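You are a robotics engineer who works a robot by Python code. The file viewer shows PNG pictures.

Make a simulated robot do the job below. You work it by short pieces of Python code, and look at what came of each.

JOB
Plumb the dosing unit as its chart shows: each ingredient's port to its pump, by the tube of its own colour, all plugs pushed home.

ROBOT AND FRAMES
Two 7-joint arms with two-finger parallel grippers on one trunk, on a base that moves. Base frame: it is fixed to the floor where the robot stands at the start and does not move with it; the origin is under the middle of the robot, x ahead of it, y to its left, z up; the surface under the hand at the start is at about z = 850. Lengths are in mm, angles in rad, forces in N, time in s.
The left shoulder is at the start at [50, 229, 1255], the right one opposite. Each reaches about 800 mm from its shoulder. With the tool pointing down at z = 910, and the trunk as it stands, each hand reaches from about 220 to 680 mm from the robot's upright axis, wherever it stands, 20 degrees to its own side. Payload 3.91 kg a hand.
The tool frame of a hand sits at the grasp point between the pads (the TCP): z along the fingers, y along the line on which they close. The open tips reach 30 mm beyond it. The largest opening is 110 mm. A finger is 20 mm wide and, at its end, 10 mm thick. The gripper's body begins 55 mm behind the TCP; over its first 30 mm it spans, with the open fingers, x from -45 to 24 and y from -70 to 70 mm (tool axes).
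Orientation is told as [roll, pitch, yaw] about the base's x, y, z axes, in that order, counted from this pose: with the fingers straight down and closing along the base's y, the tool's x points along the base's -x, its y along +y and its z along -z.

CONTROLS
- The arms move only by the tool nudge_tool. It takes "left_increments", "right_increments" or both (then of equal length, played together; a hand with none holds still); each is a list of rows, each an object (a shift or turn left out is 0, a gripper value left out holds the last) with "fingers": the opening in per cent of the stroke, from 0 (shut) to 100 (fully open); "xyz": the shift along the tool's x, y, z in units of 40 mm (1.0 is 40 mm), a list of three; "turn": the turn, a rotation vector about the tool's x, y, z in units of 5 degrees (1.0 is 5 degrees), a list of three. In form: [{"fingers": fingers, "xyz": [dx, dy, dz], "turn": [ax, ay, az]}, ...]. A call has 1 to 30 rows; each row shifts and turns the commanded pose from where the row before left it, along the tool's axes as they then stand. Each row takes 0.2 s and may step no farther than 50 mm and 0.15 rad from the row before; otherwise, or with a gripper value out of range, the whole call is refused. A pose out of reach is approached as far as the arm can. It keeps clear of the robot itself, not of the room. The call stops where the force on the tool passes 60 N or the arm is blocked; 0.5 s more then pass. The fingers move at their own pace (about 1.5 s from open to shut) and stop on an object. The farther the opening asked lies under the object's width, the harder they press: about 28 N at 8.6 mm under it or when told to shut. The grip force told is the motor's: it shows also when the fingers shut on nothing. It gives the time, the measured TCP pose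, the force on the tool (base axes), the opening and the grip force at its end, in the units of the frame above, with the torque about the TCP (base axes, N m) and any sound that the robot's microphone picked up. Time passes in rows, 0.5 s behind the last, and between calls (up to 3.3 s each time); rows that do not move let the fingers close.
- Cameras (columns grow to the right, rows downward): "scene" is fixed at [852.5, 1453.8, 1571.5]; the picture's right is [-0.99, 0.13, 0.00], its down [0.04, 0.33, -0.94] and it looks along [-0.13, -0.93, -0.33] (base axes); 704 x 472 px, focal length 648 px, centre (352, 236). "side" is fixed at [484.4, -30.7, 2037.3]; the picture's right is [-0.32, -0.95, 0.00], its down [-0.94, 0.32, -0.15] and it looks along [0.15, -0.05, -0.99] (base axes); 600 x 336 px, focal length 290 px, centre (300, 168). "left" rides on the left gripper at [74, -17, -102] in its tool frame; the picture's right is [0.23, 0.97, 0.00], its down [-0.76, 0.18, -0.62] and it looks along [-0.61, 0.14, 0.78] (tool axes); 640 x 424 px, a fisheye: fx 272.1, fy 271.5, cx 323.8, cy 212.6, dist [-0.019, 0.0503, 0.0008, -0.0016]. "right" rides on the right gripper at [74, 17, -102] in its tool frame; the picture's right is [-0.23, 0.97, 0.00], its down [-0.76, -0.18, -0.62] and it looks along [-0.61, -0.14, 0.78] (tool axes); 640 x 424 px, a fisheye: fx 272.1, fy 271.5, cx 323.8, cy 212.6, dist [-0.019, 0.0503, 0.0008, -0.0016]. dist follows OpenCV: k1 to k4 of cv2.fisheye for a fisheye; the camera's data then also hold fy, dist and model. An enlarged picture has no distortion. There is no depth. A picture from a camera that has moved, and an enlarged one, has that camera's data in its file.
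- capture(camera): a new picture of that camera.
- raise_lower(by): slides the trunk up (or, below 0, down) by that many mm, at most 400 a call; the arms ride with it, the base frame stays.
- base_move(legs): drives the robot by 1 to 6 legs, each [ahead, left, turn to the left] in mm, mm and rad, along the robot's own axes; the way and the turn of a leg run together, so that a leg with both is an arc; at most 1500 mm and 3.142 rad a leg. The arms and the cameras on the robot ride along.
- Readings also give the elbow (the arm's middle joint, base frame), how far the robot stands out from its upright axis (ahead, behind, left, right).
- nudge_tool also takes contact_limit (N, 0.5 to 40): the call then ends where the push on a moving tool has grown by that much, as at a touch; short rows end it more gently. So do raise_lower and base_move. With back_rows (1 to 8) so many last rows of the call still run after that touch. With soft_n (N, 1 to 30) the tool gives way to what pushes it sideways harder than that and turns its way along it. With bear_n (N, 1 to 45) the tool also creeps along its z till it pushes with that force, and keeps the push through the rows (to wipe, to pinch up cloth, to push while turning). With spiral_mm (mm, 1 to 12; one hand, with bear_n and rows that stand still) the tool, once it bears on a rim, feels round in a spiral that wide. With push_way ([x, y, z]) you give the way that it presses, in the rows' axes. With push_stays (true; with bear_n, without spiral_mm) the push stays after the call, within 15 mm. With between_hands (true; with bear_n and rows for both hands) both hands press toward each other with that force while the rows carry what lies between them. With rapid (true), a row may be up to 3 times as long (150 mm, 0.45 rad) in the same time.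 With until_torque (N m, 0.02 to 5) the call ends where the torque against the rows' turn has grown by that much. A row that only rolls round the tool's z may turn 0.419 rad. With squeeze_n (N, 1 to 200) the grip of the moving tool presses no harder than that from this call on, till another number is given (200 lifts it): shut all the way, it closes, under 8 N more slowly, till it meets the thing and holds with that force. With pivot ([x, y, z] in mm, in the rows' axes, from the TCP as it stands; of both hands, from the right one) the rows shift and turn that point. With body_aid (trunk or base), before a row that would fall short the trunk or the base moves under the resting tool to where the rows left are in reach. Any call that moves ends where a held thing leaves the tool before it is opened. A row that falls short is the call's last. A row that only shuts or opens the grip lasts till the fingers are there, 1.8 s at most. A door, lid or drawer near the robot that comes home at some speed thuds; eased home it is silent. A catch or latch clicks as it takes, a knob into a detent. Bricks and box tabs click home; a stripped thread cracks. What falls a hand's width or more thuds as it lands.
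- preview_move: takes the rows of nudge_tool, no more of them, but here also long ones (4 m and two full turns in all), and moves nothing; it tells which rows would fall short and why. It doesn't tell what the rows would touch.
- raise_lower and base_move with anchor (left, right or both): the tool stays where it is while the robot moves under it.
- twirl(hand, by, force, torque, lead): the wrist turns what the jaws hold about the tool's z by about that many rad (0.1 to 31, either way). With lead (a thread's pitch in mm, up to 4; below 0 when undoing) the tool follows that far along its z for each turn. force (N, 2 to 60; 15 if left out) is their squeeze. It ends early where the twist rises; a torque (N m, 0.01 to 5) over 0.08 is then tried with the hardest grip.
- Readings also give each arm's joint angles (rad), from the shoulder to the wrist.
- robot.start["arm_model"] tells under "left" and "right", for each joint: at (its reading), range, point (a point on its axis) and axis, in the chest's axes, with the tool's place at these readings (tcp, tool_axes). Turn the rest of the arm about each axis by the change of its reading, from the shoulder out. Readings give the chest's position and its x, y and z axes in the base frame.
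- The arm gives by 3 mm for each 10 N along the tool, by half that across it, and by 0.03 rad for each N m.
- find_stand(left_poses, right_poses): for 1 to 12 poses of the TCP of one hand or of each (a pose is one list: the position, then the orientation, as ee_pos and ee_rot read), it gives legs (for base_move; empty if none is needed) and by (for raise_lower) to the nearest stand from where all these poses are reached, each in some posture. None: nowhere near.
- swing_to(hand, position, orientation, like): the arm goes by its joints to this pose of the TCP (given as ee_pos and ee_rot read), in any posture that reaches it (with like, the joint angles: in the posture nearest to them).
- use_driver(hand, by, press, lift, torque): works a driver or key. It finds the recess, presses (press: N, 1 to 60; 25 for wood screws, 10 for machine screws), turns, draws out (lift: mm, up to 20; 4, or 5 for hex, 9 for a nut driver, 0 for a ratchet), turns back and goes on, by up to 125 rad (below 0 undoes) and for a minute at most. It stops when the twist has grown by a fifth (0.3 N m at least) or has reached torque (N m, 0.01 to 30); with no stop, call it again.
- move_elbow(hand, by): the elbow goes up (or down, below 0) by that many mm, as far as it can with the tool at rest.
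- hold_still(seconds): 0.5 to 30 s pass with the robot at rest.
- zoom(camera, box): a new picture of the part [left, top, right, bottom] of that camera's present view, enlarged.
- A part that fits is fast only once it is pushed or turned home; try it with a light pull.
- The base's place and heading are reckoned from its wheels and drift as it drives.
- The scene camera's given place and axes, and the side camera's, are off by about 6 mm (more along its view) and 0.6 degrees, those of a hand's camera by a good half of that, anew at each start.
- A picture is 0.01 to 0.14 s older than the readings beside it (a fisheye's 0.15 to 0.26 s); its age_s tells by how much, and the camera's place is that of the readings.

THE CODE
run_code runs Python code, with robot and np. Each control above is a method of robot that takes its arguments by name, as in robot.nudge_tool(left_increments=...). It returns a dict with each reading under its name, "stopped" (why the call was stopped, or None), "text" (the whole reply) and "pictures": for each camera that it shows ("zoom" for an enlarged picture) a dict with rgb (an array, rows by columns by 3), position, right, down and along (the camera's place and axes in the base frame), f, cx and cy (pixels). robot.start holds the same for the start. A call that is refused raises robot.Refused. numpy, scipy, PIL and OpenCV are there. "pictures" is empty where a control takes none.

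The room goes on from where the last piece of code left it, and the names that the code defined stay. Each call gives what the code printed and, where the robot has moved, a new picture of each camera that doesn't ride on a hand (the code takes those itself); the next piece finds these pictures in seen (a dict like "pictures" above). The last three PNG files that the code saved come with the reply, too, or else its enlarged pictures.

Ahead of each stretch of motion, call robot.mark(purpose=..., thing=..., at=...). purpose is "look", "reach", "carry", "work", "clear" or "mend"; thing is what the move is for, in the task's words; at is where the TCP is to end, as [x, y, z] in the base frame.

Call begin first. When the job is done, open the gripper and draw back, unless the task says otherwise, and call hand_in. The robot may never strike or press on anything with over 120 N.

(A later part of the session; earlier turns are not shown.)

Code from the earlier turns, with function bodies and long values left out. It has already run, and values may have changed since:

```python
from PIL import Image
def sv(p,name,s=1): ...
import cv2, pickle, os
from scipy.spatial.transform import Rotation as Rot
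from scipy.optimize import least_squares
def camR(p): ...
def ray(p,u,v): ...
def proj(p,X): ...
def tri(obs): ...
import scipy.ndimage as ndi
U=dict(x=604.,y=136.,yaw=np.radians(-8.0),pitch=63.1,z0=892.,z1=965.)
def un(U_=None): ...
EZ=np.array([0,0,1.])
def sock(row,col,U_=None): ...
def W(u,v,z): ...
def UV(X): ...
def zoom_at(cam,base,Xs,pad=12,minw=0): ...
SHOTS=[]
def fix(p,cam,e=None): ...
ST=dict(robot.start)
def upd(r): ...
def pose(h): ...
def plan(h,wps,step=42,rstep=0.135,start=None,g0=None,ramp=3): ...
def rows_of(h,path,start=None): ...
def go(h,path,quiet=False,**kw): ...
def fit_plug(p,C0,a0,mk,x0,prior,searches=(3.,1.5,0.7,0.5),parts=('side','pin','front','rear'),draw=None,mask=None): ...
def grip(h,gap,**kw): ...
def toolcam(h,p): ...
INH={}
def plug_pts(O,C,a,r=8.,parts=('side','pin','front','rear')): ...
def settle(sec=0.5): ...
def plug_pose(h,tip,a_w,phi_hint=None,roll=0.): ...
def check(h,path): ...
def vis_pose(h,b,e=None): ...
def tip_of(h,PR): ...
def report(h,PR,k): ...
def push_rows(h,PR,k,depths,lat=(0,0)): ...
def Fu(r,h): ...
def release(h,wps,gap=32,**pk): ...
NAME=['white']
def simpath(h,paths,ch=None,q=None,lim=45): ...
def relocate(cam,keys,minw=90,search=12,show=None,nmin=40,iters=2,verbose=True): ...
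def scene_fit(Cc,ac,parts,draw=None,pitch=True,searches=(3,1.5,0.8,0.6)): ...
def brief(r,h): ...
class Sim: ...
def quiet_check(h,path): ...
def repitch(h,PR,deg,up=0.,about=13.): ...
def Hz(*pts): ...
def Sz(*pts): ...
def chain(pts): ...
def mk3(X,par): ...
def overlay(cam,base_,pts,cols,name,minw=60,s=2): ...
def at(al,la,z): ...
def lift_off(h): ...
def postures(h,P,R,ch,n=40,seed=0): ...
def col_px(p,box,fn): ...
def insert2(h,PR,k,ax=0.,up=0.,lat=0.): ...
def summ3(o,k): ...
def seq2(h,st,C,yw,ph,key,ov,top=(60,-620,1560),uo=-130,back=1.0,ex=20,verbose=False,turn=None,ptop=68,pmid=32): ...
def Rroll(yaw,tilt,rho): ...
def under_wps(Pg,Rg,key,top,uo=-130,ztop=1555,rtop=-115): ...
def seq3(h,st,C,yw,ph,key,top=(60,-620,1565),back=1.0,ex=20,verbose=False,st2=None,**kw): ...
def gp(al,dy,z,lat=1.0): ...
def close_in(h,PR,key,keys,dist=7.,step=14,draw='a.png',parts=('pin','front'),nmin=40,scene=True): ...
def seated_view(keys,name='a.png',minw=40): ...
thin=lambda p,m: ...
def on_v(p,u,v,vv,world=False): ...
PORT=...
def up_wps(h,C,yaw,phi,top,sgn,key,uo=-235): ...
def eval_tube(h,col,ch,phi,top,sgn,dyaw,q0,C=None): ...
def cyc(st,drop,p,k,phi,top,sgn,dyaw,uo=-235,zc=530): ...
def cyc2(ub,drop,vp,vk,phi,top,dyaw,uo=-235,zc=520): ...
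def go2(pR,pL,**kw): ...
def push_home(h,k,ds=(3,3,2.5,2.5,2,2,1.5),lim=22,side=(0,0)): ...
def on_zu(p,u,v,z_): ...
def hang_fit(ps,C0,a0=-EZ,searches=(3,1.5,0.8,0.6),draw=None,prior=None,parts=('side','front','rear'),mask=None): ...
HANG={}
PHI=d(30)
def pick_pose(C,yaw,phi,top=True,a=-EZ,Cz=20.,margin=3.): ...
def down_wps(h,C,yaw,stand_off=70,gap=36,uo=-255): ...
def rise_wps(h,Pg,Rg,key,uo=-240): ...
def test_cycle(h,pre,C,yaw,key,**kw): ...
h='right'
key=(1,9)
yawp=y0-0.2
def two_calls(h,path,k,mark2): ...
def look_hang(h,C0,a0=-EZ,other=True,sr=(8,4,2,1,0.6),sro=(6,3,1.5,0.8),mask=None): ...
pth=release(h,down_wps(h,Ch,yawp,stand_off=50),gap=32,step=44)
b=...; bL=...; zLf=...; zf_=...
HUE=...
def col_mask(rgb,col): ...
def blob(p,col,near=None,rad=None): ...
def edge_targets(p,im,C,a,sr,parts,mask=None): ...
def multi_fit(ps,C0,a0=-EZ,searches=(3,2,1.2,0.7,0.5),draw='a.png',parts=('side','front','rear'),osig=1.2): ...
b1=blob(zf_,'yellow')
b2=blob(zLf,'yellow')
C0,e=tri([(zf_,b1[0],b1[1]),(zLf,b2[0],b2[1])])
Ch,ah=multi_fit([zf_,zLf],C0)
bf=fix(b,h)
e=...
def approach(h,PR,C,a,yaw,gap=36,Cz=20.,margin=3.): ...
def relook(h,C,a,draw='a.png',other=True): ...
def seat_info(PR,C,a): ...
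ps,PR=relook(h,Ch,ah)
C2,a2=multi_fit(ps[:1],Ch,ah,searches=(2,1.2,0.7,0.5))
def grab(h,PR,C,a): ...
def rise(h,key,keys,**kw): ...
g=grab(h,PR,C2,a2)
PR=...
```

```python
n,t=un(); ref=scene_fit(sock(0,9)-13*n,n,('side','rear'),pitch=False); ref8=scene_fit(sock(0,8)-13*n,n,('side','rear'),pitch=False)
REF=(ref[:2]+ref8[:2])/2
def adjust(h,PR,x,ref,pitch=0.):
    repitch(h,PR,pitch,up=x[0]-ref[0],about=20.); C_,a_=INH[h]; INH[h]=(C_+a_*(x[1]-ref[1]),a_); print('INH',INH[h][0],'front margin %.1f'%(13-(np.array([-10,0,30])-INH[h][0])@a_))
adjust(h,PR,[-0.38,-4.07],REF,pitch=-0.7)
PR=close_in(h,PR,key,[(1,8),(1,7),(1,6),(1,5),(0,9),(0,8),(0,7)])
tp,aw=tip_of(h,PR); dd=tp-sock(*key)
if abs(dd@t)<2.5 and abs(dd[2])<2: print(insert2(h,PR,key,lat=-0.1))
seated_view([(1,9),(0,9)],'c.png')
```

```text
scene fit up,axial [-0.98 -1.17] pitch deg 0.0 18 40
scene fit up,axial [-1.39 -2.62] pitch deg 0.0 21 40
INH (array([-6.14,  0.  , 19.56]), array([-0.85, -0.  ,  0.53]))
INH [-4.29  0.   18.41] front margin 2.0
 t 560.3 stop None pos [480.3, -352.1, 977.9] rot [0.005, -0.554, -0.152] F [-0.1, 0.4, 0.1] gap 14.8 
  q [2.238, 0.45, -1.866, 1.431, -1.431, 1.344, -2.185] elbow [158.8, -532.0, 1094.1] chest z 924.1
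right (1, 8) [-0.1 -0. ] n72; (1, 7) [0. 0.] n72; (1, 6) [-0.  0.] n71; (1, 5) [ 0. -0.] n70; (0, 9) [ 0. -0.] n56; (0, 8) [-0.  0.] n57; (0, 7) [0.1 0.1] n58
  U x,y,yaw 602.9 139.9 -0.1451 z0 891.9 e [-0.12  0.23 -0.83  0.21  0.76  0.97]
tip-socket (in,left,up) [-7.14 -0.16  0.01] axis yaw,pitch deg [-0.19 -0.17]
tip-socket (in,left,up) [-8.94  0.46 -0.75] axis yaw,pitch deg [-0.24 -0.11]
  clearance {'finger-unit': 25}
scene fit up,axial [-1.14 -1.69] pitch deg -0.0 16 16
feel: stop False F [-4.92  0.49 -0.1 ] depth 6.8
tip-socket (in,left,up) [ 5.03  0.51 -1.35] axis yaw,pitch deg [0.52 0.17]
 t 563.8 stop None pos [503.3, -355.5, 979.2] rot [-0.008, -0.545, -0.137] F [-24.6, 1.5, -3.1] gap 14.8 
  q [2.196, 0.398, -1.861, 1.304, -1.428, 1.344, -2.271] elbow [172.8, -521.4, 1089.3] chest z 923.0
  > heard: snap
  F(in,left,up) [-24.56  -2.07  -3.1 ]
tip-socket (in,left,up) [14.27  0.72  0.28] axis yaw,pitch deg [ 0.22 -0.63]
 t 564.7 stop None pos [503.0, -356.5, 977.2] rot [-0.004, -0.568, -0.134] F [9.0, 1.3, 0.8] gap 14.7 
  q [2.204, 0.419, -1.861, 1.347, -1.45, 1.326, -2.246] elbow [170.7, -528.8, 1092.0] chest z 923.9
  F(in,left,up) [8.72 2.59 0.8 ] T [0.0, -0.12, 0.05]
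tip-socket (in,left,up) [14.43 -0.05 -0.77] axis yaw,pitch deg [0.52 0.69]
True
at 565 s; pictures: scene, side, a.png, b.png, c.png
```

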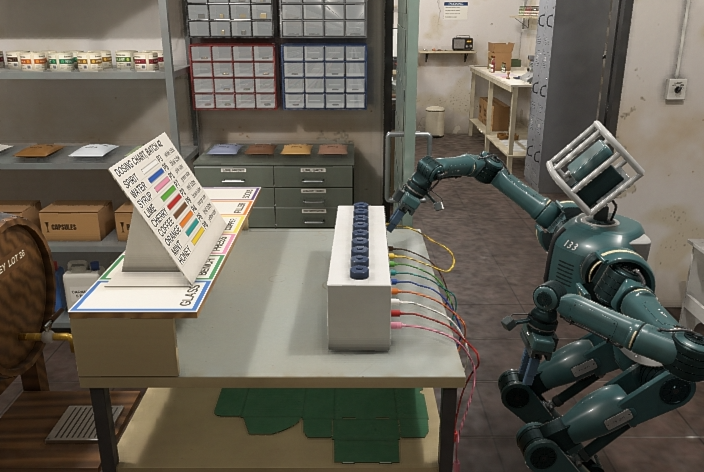

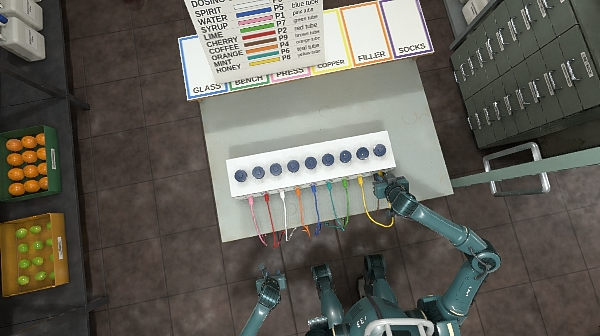

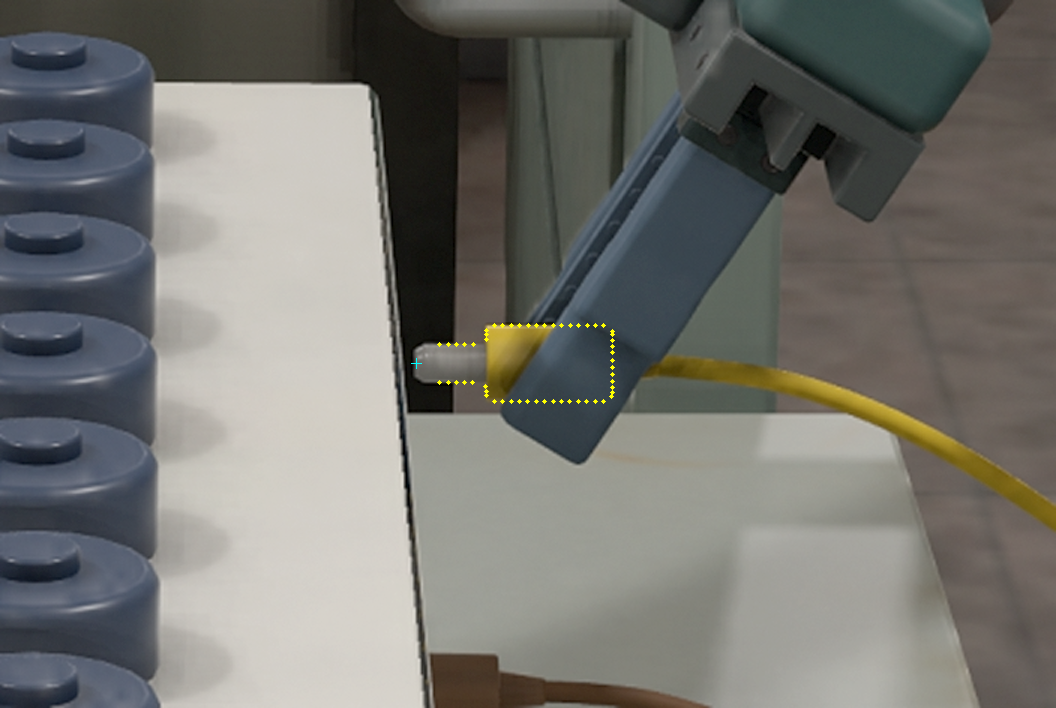

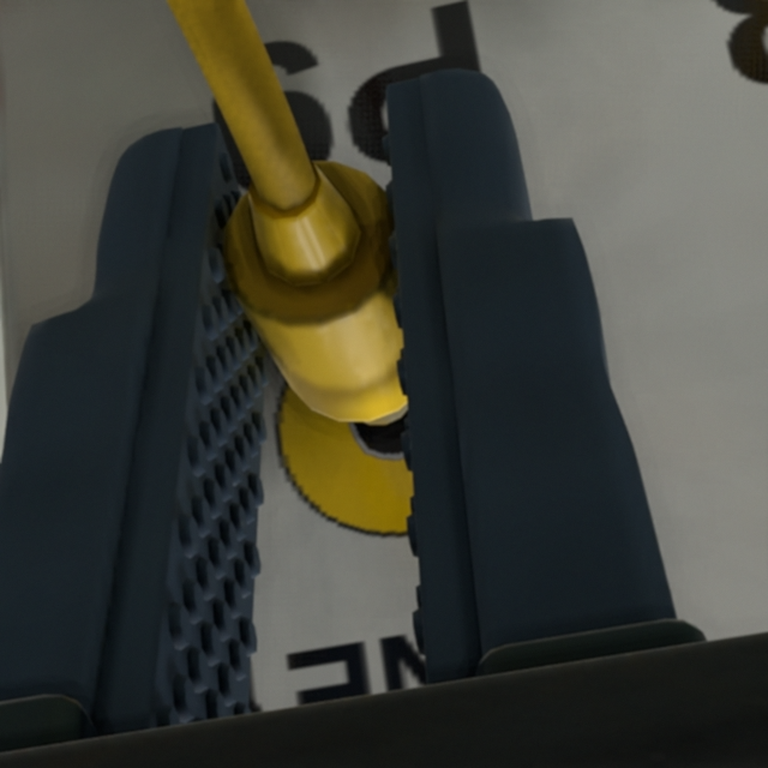

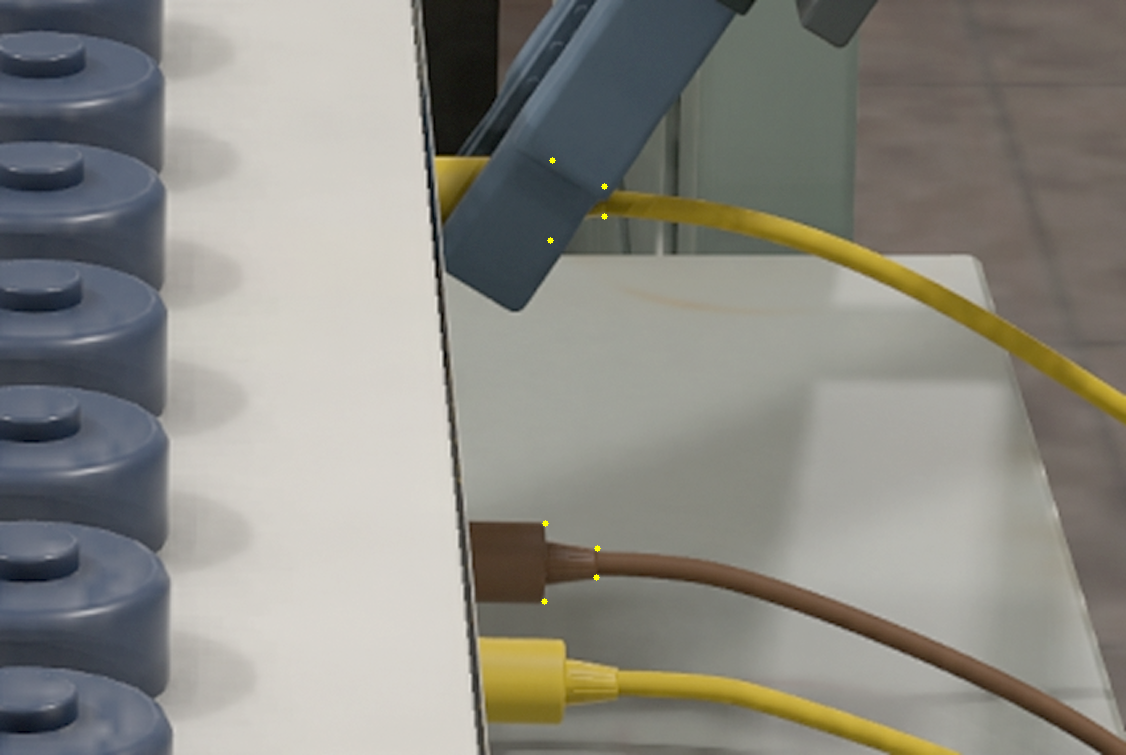

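```python
def push_home(h,k,ds=(3,3,2.5,2.5,2,2,1.5),lim=20,side=(0,0)):
    P,R=pose(h); n,t=un(); rows=[dict(xyz=[float(x) for x in R.T@(n*dd+(t*side[0]+EZ*side[1])*(i==0))/40]) for i,dd in enumerate(ds)]
    r=upd(robot.nudge_tool(**{h+'_increments':rows},contact_limit=lim)); print('  push F',Fu(r,h),'stop',bool(r['stopped']),[l for l in r['text'].split('\n') if 'heard' in l]); report(h,pose(h),k)
    if 'snap' not in r['text']: print('NO SNAP'); return False
    f=-Fu(r,h)[0]; back=0.33*f+1.5
    def al(ds):
        P,R=pose(h); r=upd(robot.nudge_tool(**{h+'_increments':[dict(xyz=[float(x) for x in R.T@n*dd/40]) for dd in ds]})); print('  pull F',Fu(r,h),[l for l in r['text'].split('\n') if 'heard' in l]); return Fu(r,h)[0]
    f2=al([-back/3]*3+[0])
    if f2<1.5: more=(4-f2)*np.clip(back/(f+f2),0.3,0.6); al([-more/2]*2+[0])
    report(h,pose(h),k); return True
def insert2(h,PR,k,ax=0.,up=0.,lat=0.):
    n,t=un(); tp,_=tip_of(h,PR); d0=(tp-sock(*k))@n+ax
    robot.mark(purpose='work',thing=NAME[0]+' plug into '+('port %d'%k[1] if k[0] else 'pump P%d'%k[1]),at=[float(v) for v in plug_pose(h,sock(*k)+n*15,n)[0]])
    ds=list(np.arange(min(d0+1.5,-2.5),-2.4,4.))+[-1.5,1.5,4.5,7.5]; P0=pose(h)[0]
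    r=upd(robot.nudge_tool(**{h+'_increments':push_rows(h,PR,k,[x-ax for x in ds],lat=(lat,up))},contact_limit=9)); dep=d0+(pose(h)[0]-P0)@n; F=Fu(r,h)
    print('feel: stop',bool(r['stopped']),'F',F,'depth %.1f'%dep); report(h,pose(h),k)
    if dep<1.8 or (r['stopped'] and dep<3.5 and F[0]<-5): return False
    rest=22.3-dep-0.35*max(0,-F[0]); return push_home(h,k,ds=[rest*x for x in(0.22,0.22,0.2,0.16,0.12,0.08)],side=np.clip(np.array(F[1:])*0.15,-0.8,0.8))
def next_plug(h,col,yaws,gap=32,lat=0.,uo=-255,doit=True):
    global Ch,yawp,key,pth
    Ch=W(*HANG[col]); key=(1,PORT[col][1]); yawp=None; prev=NAME[0]
    for dy in yaws:
        pth=release(h,down_wps(h,Ch+un()[1]*lat,U['yaw']+dy,stand_off=50,gap=gap,uo=uo),gap=32,step=44); r_=test_cycle(h,pth,Ch,U['yaw']+dy,key); print(dy,r_)
        if r_[0] and quiet_check(h,pth)[0]: yawp=U['yaw']+dy; break
    if yawp is None or not doit: return None
    Pg,Rg,_=pick_pose(Ch,yawp,PHI); robot.mark(purpose='clear',thing=prev+' plug in its port',at=[float(v) for v in pth[6][0]]); NAME[0]=col
    r=two_calls(h,pth,7,dict(purpose='reach',thing=col+' tube, free plug',at=[float(v) for v in Pg]))
    if r['stopped']: return None
    settle(); return first_look(h,col)
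def first_look(h,col,other=True):
    global Ch,ah,PR
    o='left' if h=='right' else 'right'; z,zf_,PR,b=look_hang(h,Ch); sv(b,'b.png',1.3); uv=proj(zf_,Ch)[0]; b1=blob(zf_,col,uv,260); ps=[zf_]
    o_,dd=ray(zf_,b1[0],b1[1]); C0=o_+dd*((Ch-o_)@dd)
    if other:
        bo=robot.capture(camera=o)['pictures'][o]; zo=fix(zoom_at(o,fix(bo,o),np.array([Ch+EZ*40,Ch-EZ*40]),pad=10,minw=80),o); b2=blob(zo,col,proj(zo,C0)[0],120)
        C1,e=tri([(zf_,b1[0],b1[1]),(zo,b2[0],b2[1])]); print('tri',UV(C1).round(1),e,'blobs',round(b1[2]),round(b2[2]))
        if max(e)<5: C0=C1; ps.append(zo)
    Ch,ah=multi_fit(ps,C0); return Ch,ah
print(next_plug('right','teal',(-0.1,-0.2,0.0),gap=27,lat=-2))
seated_view([(1,9),(0,9)],'c.png')
```

```text
-0.1 (True, 11, 23, 'every row is in reach')
 t 573.1 stop None pos [319.7, -119.4, 543.0] rot [0.005, 1.038, 2.896] F [0.8, 0.1, 1.3] gap 26.7 
  q [1.232, -0.33, -2.307, 1.522, -2.71, 1.695, 2.4] elbow [231.1, -313.0, 815.1] chest z 924.3
  err [-5.03  1.1   0.78]
tri [-172.2 -301.6  535.5] [1.7, 1.7] blobs 65 27
hang [-171.7 -302.3  531.8] axis(u,v) [2.4 3.1] other off [-0.8 -0.3 -1.3]
(array([ 389.31, -134.4 ,  531.83]), array([ 0.05,  0.05, -1.  ]))
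at 574 s; pictures: scene, side, b.png, a.png, c.png
```

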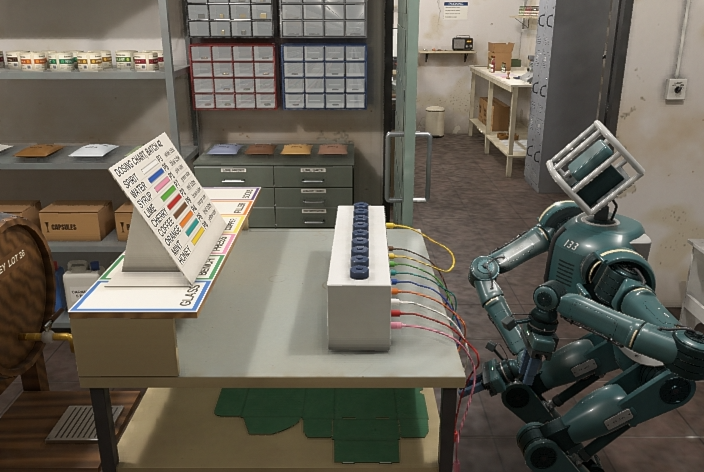

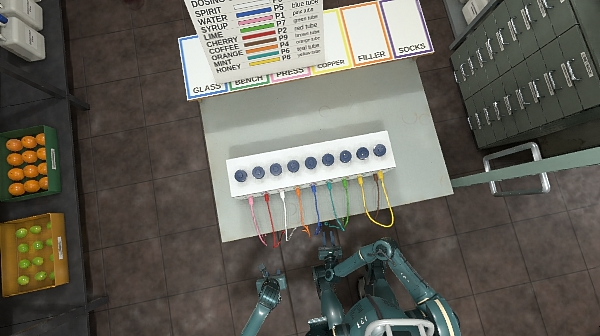

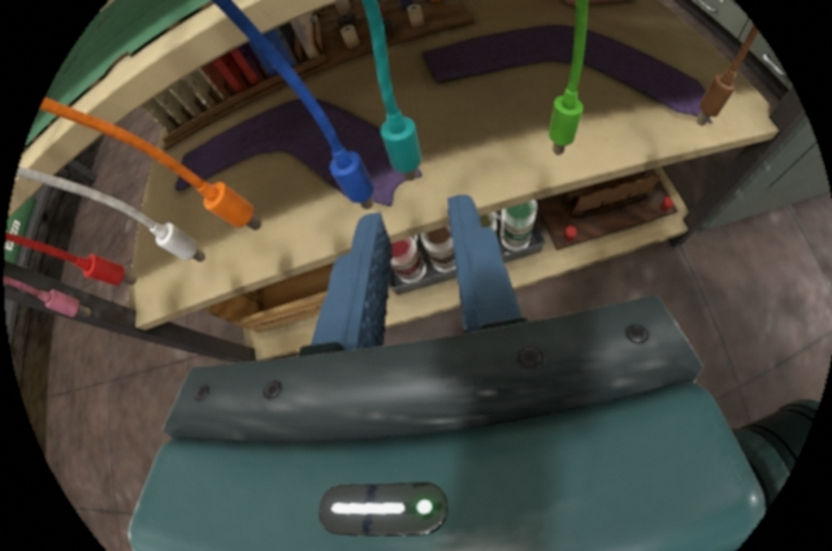

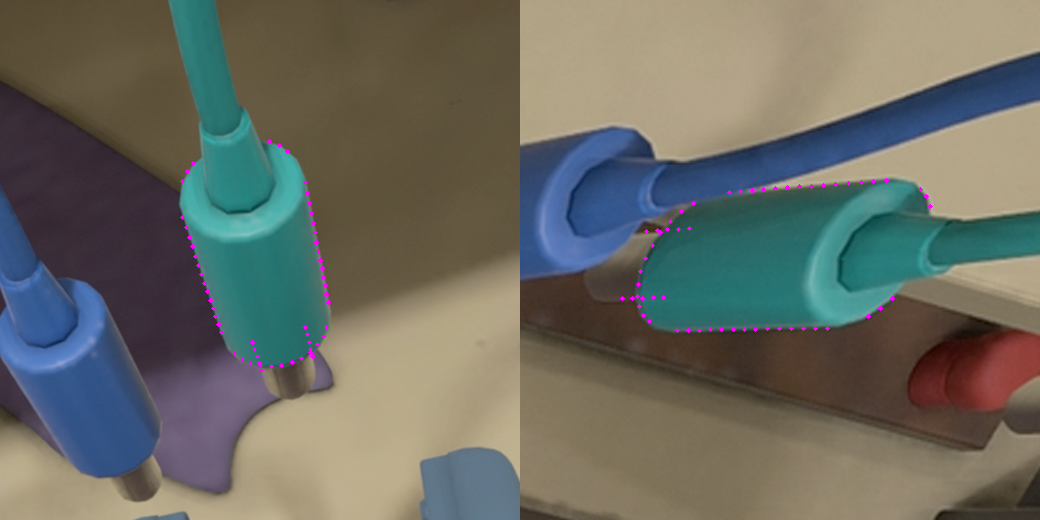

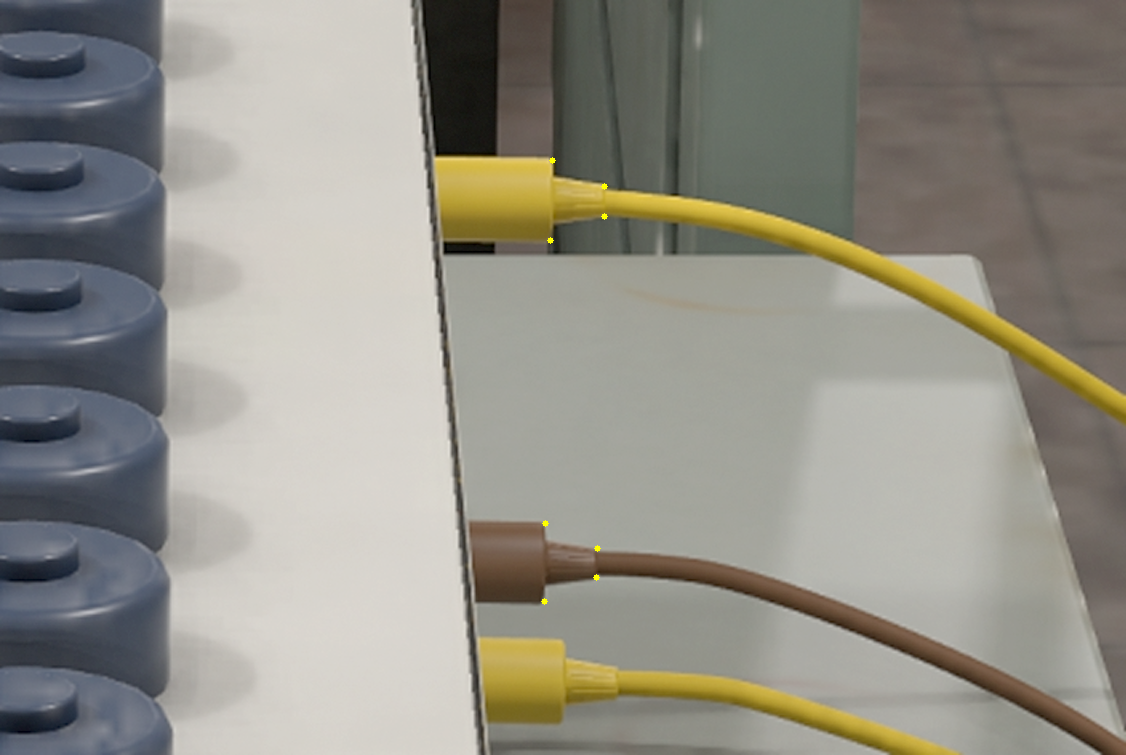

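```python
import inspect
print(h,NAME,key,yawp,Ch,ah,UV(Ch),ST['right_finger_gap'])
Pg,Rg=approach(h,PR,Ch-un()[1]*1.5,ah,yawp,margin=4.5)
ps,PR=relook(h,Ch,ah); C2,a2=multi_fit(ps[:1],Ch,ah,searches=(2,1.2,0.7,0.5)); seat_info(PR,C2,a2)
b=robot.capture(camera=h)['pictures'][h]; sv(b,'b.png',1.5)
```

```text
right ['teal'] (1, 8) -0.2451491496762288 [ 389.31 -134.4   531.83] [ 0.05  0.05 -1.  ] [-171.71 -302.29  531.83] 26.7
preview 5 rows: every row is in reach
 t 575.5 stop None pos [373.1, -131.7, 546.4] rot [0.003, 1.046, 2.898] F [-0.1, -0.6, 0.0] gap 26.7 
  q [1.279, -0.279, -2.29, 1.435, -2.721, 1.559, 2.332] elbow [238.8, -327.9, 827.8] chest z 924.3
hang [-170.6 -302.6  528.8] axis(u,v) [0.9 3. ] other off []
in tool [-6.6 -2.3 22.6] [-0.86 -0.06  0.51] front margin 6.5
at 576 s; pictures: scene, side, a.png, b.png
```

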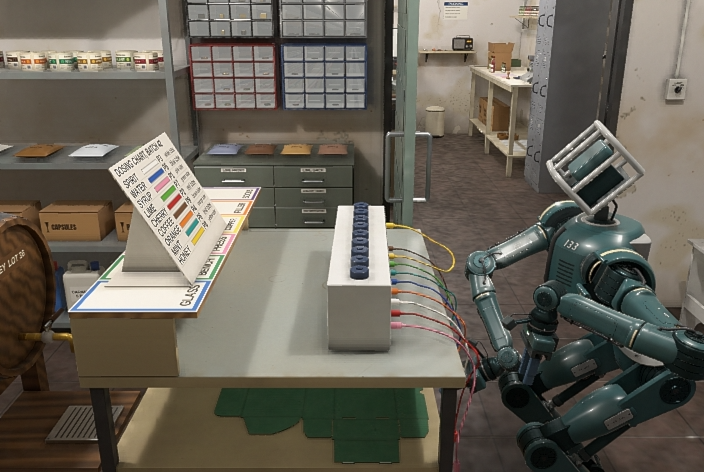

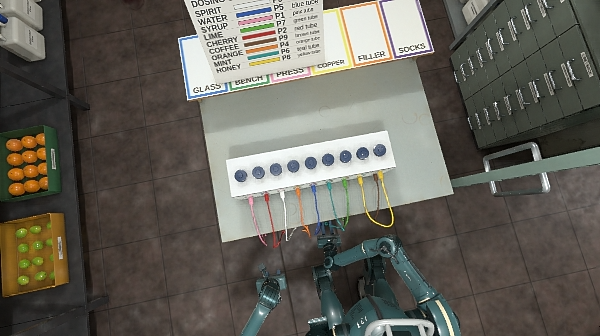

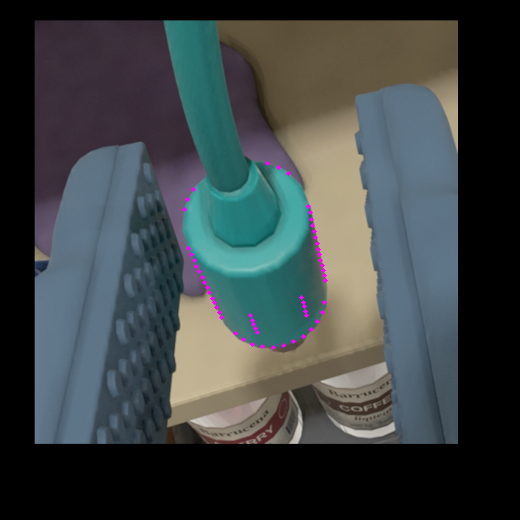

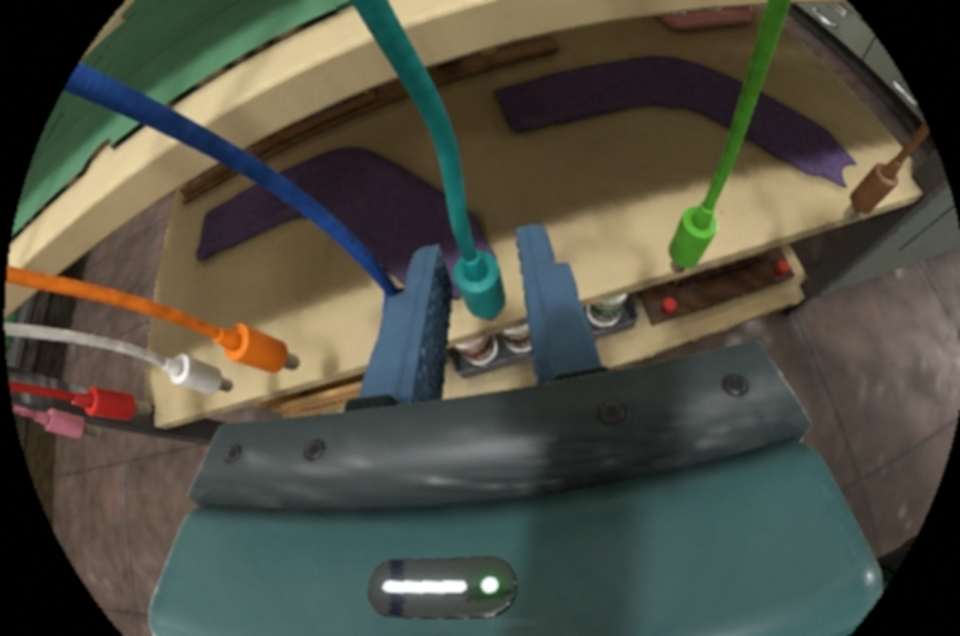

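```python
g=grab(h,PR,C2,a2); print(g)
b=robot.capture(camera=h)['pictures'][h]; sv(b,'b.png',1.3)
```

```text
in tool [-6.6 -2.3 22.6] [-0.86 -0.06  0.51] front margin 6.5
 t 576.6 stop None pos [373.4, -131.8, 546.6] rot [0.003, 1.046, 2.896] F [-0.1, 0.3, 0.0] gap 14.4 
  q [1.279, -0.279, -2.29, 1.435, -2.721, 1.56, 2.332] elbow [239.6, -330.0, 828.8] chest z 924.3
in hand [-6.74 -0.01 22.56] [-0.85  0.    0.52] [ 0.13 -0.01  0.01 -0.8 ] 7 56
14.4
at 577 s; pictures: scene, side, a.png, b.png
```

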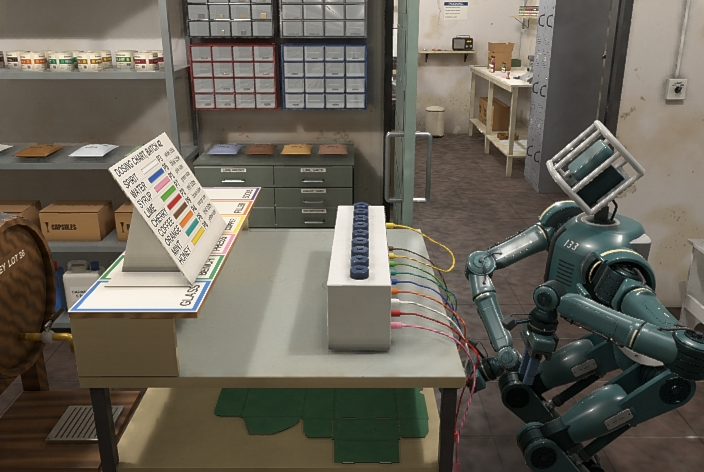

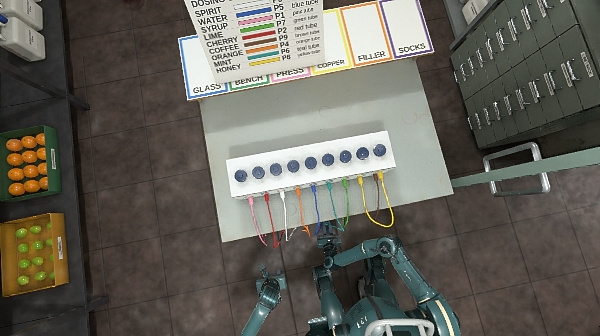

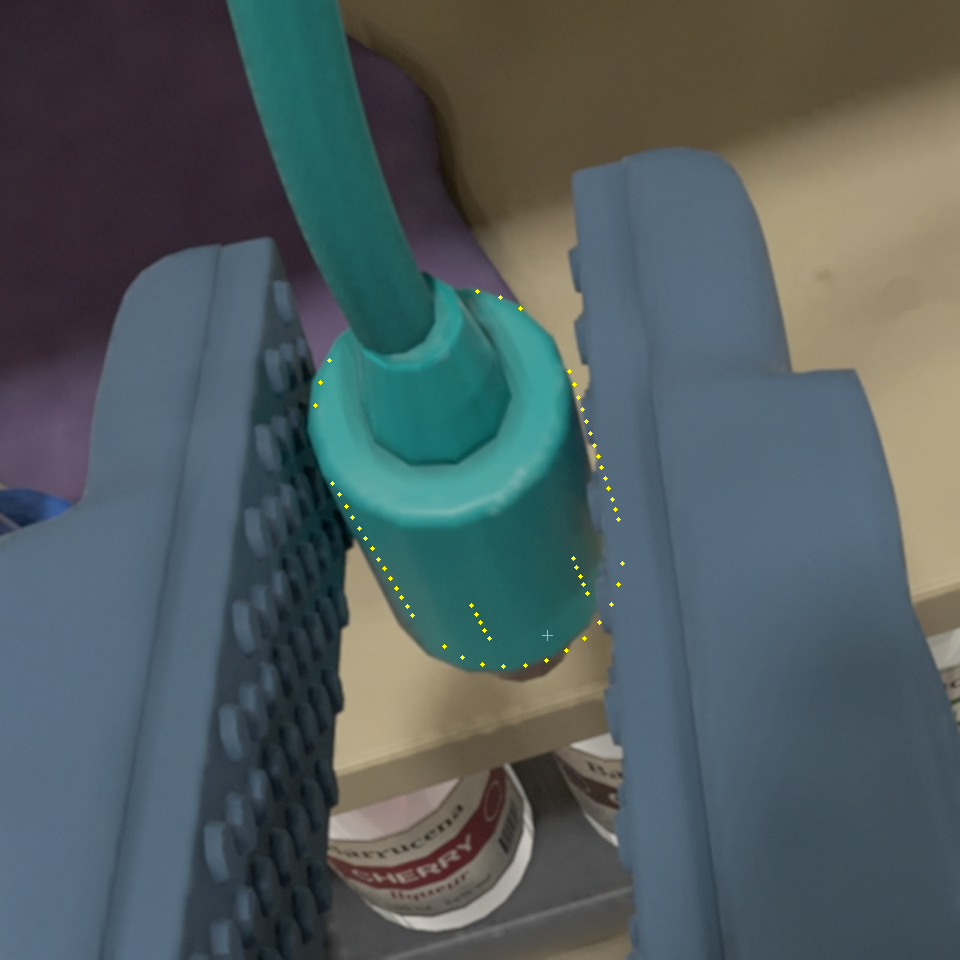

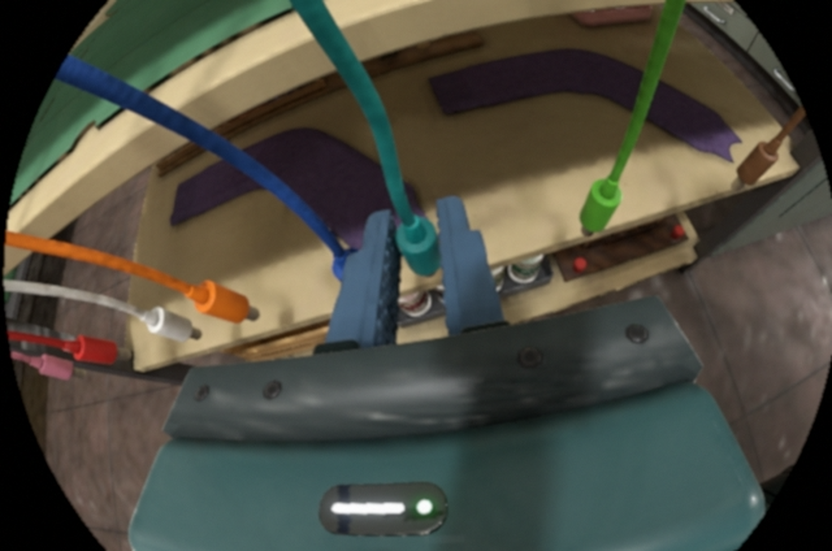

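```python
def refit_hand(h):
    Ct_,at=INH[h]
    b=robot.capture(camera=h)['pictures'][h]; z=toolcam(h,zoom_at(h,toolcam(h,b),np.array([Ct_-22*at,Ct_+32*at]),pad=8,minw=110)); sg=1 if h=='right' else -1
    rd=Ct_-np.array(z['position']); rd[1]=0; rd/=np.linalg.norm(rd); e2=np.cross(rd,[0,1.,0]); up=np.cross(at,[0,1.,0])
    def mk(x): a_=at+up*x[3]/50+np.array([0,1.,0])*x[4]/50; return Ct_+e2*x[0]+np.array([0,1.,0])*x[1]+rd*x[2],a_/np.linalg.norm(a_),8.
    x,C_,a_,ni,nt=fit_plug(z,Ct_,at,mk,np.zeros(5),lambda x:[x[0]/3,x[1]/1.5,x[2]/1.,x[3]/1.5,x[4]/2],draw='a.png',mask=lambda P_,L:L in(2,3),searches=(2,1.2,0.7,0.5))
    print('in hand',C_.round(2),a_.round(3),x.round(2),ni,nt); return C_,a_
refit_hand(h)
r=robot.capture(camera='left'); print(r.get('right_finger_gap'))
bo=r['pictures']['left']; zo=zoom_at('left',fix(bo,'left'),np.array([C2+EZ*40,C2-EZ*40]),pad=10,minw=80); sv(zo,'b.png',1.)
```

```text
in hand [-6.9  -0.01 22.48] [-0.79  0.09  0.6 ] [ 0.17 -0.01  0.02 -5.    4.58] 6 56
None
at 577 s; pictures: a.png, b.png
```

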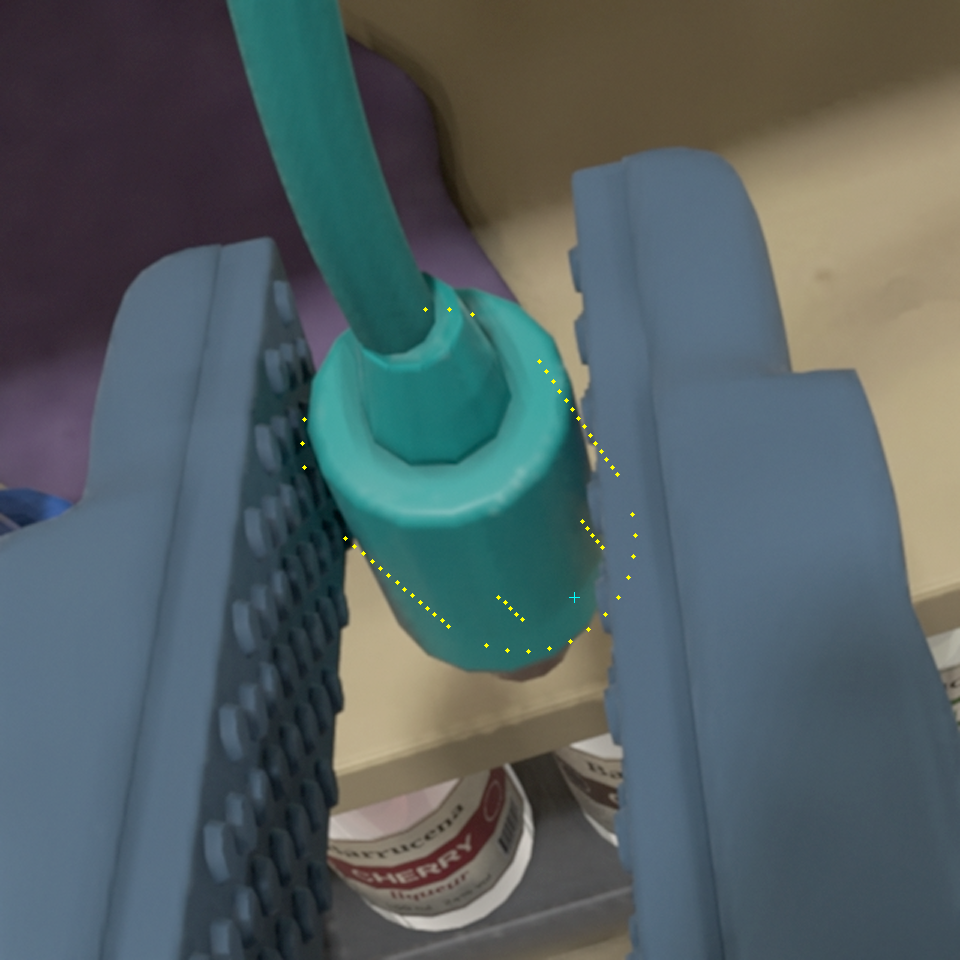

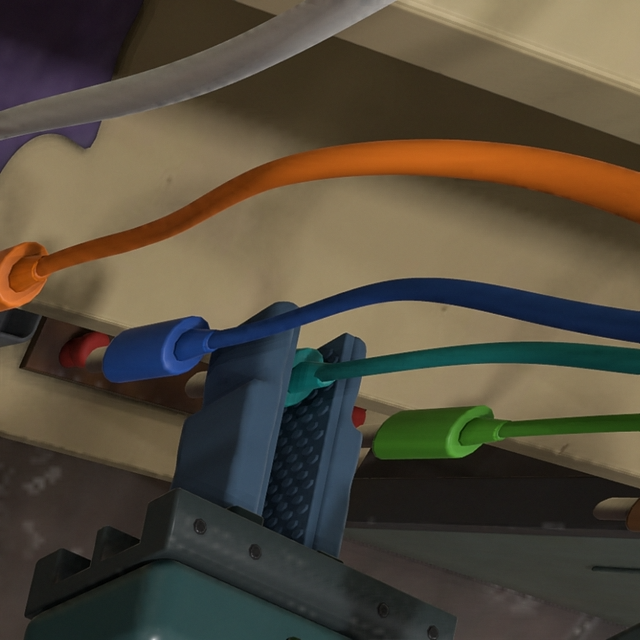

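```python
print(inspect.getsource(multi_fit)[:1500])
ps,PRn=relook(h,C2,a2)
C3,a3=multi_fit(ps[:1],C2+un()[1]*-2,a2,searches=(2,1.2,0.7,0.5)); seat_info(PRn,C3,a3)
print(INH[h], REF if 'REF' in globals() else None)
```

```text
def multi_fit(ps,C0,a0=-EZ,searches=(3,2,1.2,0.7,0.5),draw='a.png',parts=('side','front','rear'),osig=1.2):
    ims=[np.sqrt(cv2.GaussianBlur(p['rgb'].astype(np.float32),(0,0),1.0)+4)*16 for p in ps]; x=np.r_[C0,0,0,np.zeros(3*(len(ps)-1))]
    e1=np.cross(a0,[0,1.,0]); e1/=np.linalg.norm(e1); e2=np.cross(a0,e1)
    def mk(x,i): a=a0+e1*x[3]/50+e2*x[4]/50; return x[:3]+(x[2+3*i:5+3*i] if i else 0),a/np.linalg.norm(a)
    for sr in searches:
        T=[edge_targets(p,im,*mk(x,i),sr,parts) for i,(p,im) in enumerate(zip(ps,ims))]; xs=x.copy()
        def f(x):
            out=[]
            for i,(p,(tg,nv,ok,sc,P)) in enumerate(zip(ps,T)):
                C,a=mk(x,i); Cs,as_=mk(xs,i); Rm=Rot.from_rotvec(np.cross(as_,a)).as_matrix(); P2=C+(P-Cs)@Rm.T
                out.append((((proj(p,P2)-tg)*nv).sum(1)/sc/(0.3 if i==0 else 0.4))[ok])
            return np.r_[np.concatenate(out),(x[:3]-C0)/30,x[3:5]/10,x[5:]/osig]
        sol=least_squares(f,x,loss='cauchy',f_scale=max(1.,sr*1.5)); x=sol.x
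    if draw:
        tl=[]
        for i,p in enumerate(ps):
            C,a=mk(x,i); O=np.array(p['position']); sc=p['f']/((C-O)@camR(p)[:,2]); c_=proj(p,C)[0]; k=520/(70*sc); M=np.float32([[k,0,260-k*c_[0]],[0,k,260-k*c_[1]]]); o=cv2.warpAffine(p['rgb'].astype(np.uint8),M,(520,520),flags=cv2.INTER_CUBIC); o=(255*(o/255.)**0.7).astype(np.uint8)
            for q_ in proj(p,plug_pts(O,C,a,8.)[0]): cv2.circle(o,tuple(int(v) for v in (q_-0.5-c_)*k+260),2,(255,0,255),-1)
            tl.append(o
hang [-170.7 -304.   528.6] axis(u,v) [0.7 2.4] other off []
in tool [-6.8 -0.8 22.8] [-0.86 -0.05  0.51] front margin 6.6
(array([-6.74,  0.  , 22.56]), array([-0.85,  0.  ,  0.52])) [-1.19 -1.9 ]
at 577 s; pictures: a.png
```

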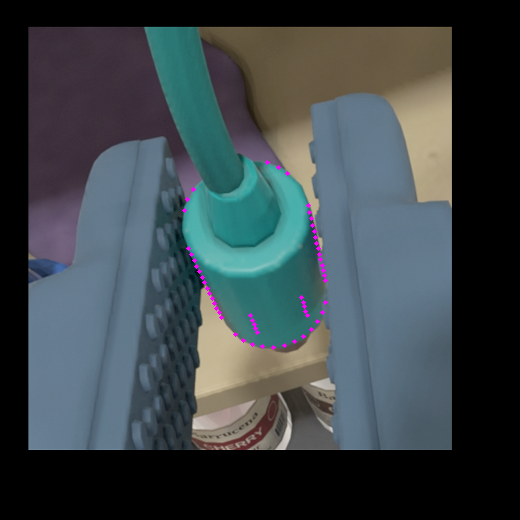

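```python
ringkeys=[(1,6),(1,7),(1,8),(1,9),(0,7),(0,8),(0,9)]
PR=rise(h,key,ringkeys)
```

```text
rise 29 maxerr 0.0 end q [ 2.17  0.36 -1.68  1.48 -1.52  1.48 -2.02] margin [0.62 0.15 0.33 0.44 0.12 0.31 0.72] end elbow [ 181. -509. 1090.] 
    near: {'finger-shelves': 25}
preview 30 rows: every row is in reach
 t 582.8 stop None pos [454.8, -288.8, 984.6] rot [0.007, -0.551, -0.145] F [0.2, 0.2, 0.3] gap 14.4 
  q [2.056, 0.363, -1.52, 1.482, -1.63, 1.587, -2.025] elbow [193.9, -516.1, 1063.2] chest z 924.1
  err [ 0.43 -3.62  0.78] [ 5.6 -2.8  3.8]
right (1, 6) [0.  0.1] n72; (1, 7) [-0.1 -0. ] n72; (1, 8) [-0.1 -0.1] n21 REJ; (1, 9) none; (0, 7) [0.1 0.1] n58; (0, 8) [-0.1 -0.1] n49; (0, 9) [ 0.  -0.1] n58
  U x,y,yaw 603.2 139.8 -0.145 z0 891.8 e [ 0.26  1.02 -1.26 -0.07  0.43  5.11]
tip-socket (in,left,up) [-38.65  -1.5    4.94] axis yaw,pitch deg [0.13 0.1 ]
tip-socket (in,left,up) [-39.02  -2.05   3.97] axis yaw,pitch deg [0.11 0.11]
scene fit up,axial [-0.26 -3.87] pitch deg 0.1 15 16
at 583 s; pictures: scene, side, c.png, b.png, a.png
```

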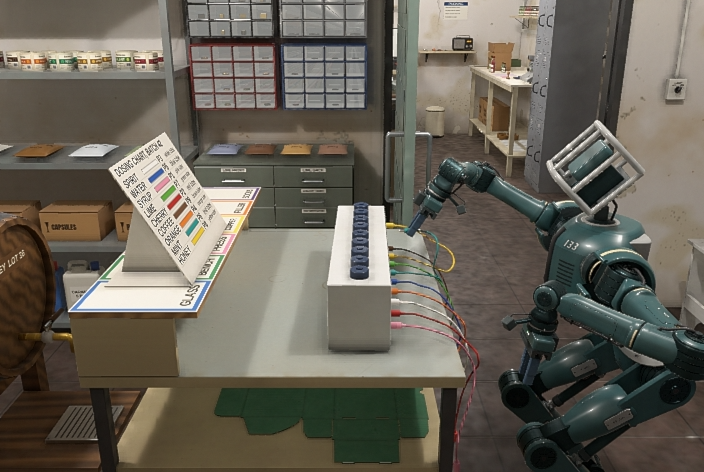

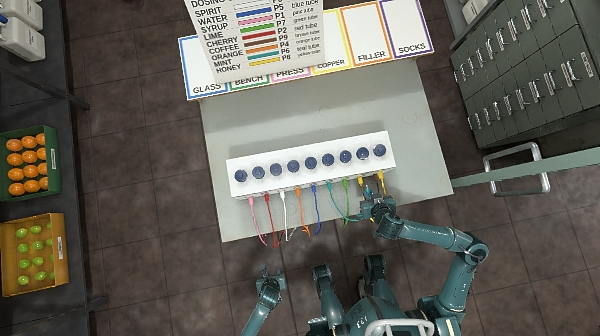

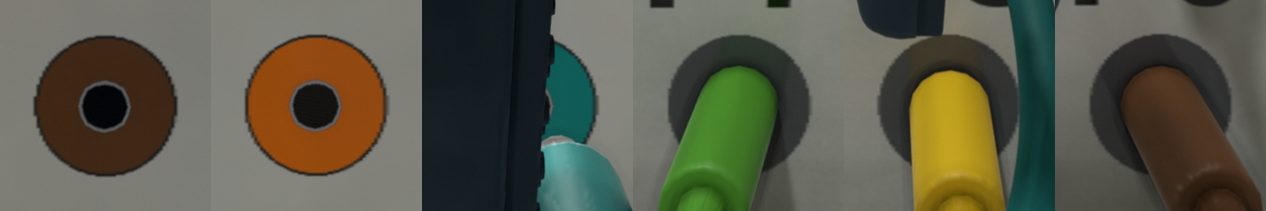

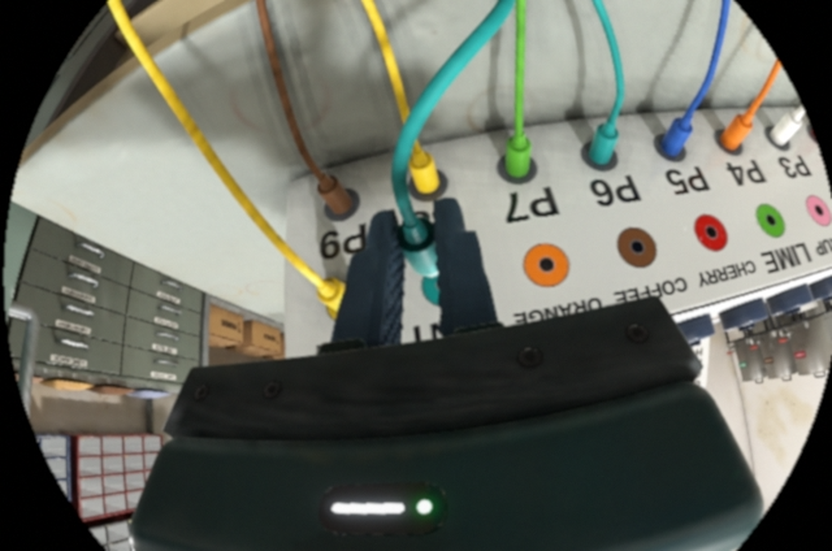

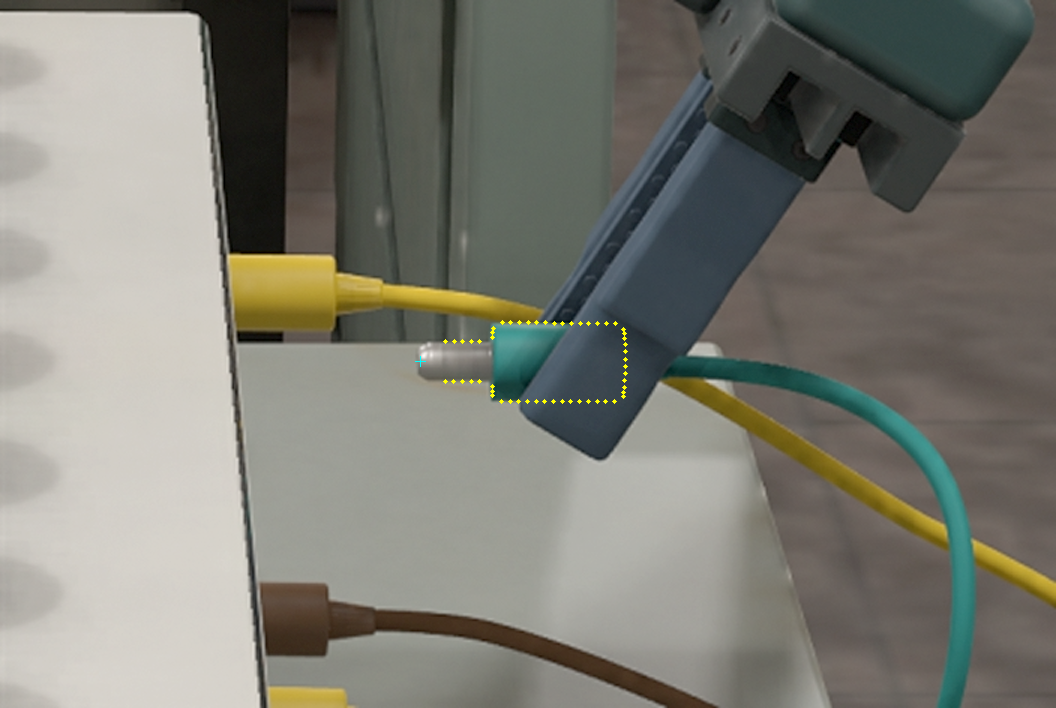

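```python
adjust(h,PR,[-0.26,-3.87],[-1.2,-1.6])
def yaw_fit(h,draw='a.png'):
    """held plug's sideways seat, from the hand camera, in tool axes"""
    Ct_,at=INH[h]; b=robot.capture(camera=h)['pictures'][h]; z=toolcam(h,zoom_at(h,toolcam(h,b),np.array([Ct_-22*at,Ct_+32*at]),pad=8,minw=110))
    im=np.sqrt(cv2.GaussianBlur(z['rgb'].astype(np.float32),(0,0),1.0)+4)*16
    Y=np.array([0,1.,0]); up=np.cross(at,Y); up/=np.linalg.norm(up)
    def mk(x): a_=at+Y*x[3]/50+up*x[4]/50; return Ct_+x[:3],a_/np.linalg.norm(a_)
    x=np.zeros(5)
    for sr in (1.5,1.0,0.7,0.5):
        tg,nv,ok,sc,P=edge_targets(z,im,*mk(x),sr,('side','front','rear')); xs=x.copy()
        def f(x):
            C,a=mk(x); Cs,as_=mk(xs); Rm=Rot.from_rotvec(np.cross(as_,a)).as_matrix(); P2=C+(P-Cs)@Rm.T
            return np.r_[(((proj(z,P2)-tg)*nv).sum(1)/sc/0.3)[ok],x[0]/2,x[1]/1,x[2]/2,x[3]/2,x[4]/1.5]
        x=least_squares(f,x,loss='cauchy',f_scale=max(1.,sr*1.5)).x
    C,a=mk(x); o=(255*(z['rgb']/255.)**0.6).astype(np.uint8); k=2; o=cv2.resize(o,None,fx=k*480/o.shape[0],fy=k*480/o.shape[0],interpolation=cv2.INTER_CUBIC); k=o.shape[0]/z['rgb'].shape[0]
    for q_ in proj(z,plug_pts(np.array(z['position']),C,a,8.)[0]): cv2.circle(o,tuple(int(v) for v in q_*k),2,(255,0,255),-1)
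    for q_ in proj(z,plug_pts(np.array(z['position']),Ct_,at,8.)[0]): cv2.circle(o,tuple(int(v) for v in q_*k),2,(255,255,0),-1)
    Image.fromarray(o).save(draw); print('fit',C.round(2),a.round(3),'tip y %.2f'%(C+28*a)[1],x.round(2)); return C,a
yaw_fit(h)
```

```text
INH (array([-7.23,  0.  , 21.76]), array([-0.85, -0.  ,  0.52]))
INH [-5.3   0.   20.57] front margin 4.1
fit [-6.59 -0.19 22.19] [-0.88  0.05  0.47] tip y 1.34 [-1.29 -0.19  1.61  2.73  2.85]
at 583 s; pictures: a.png
```

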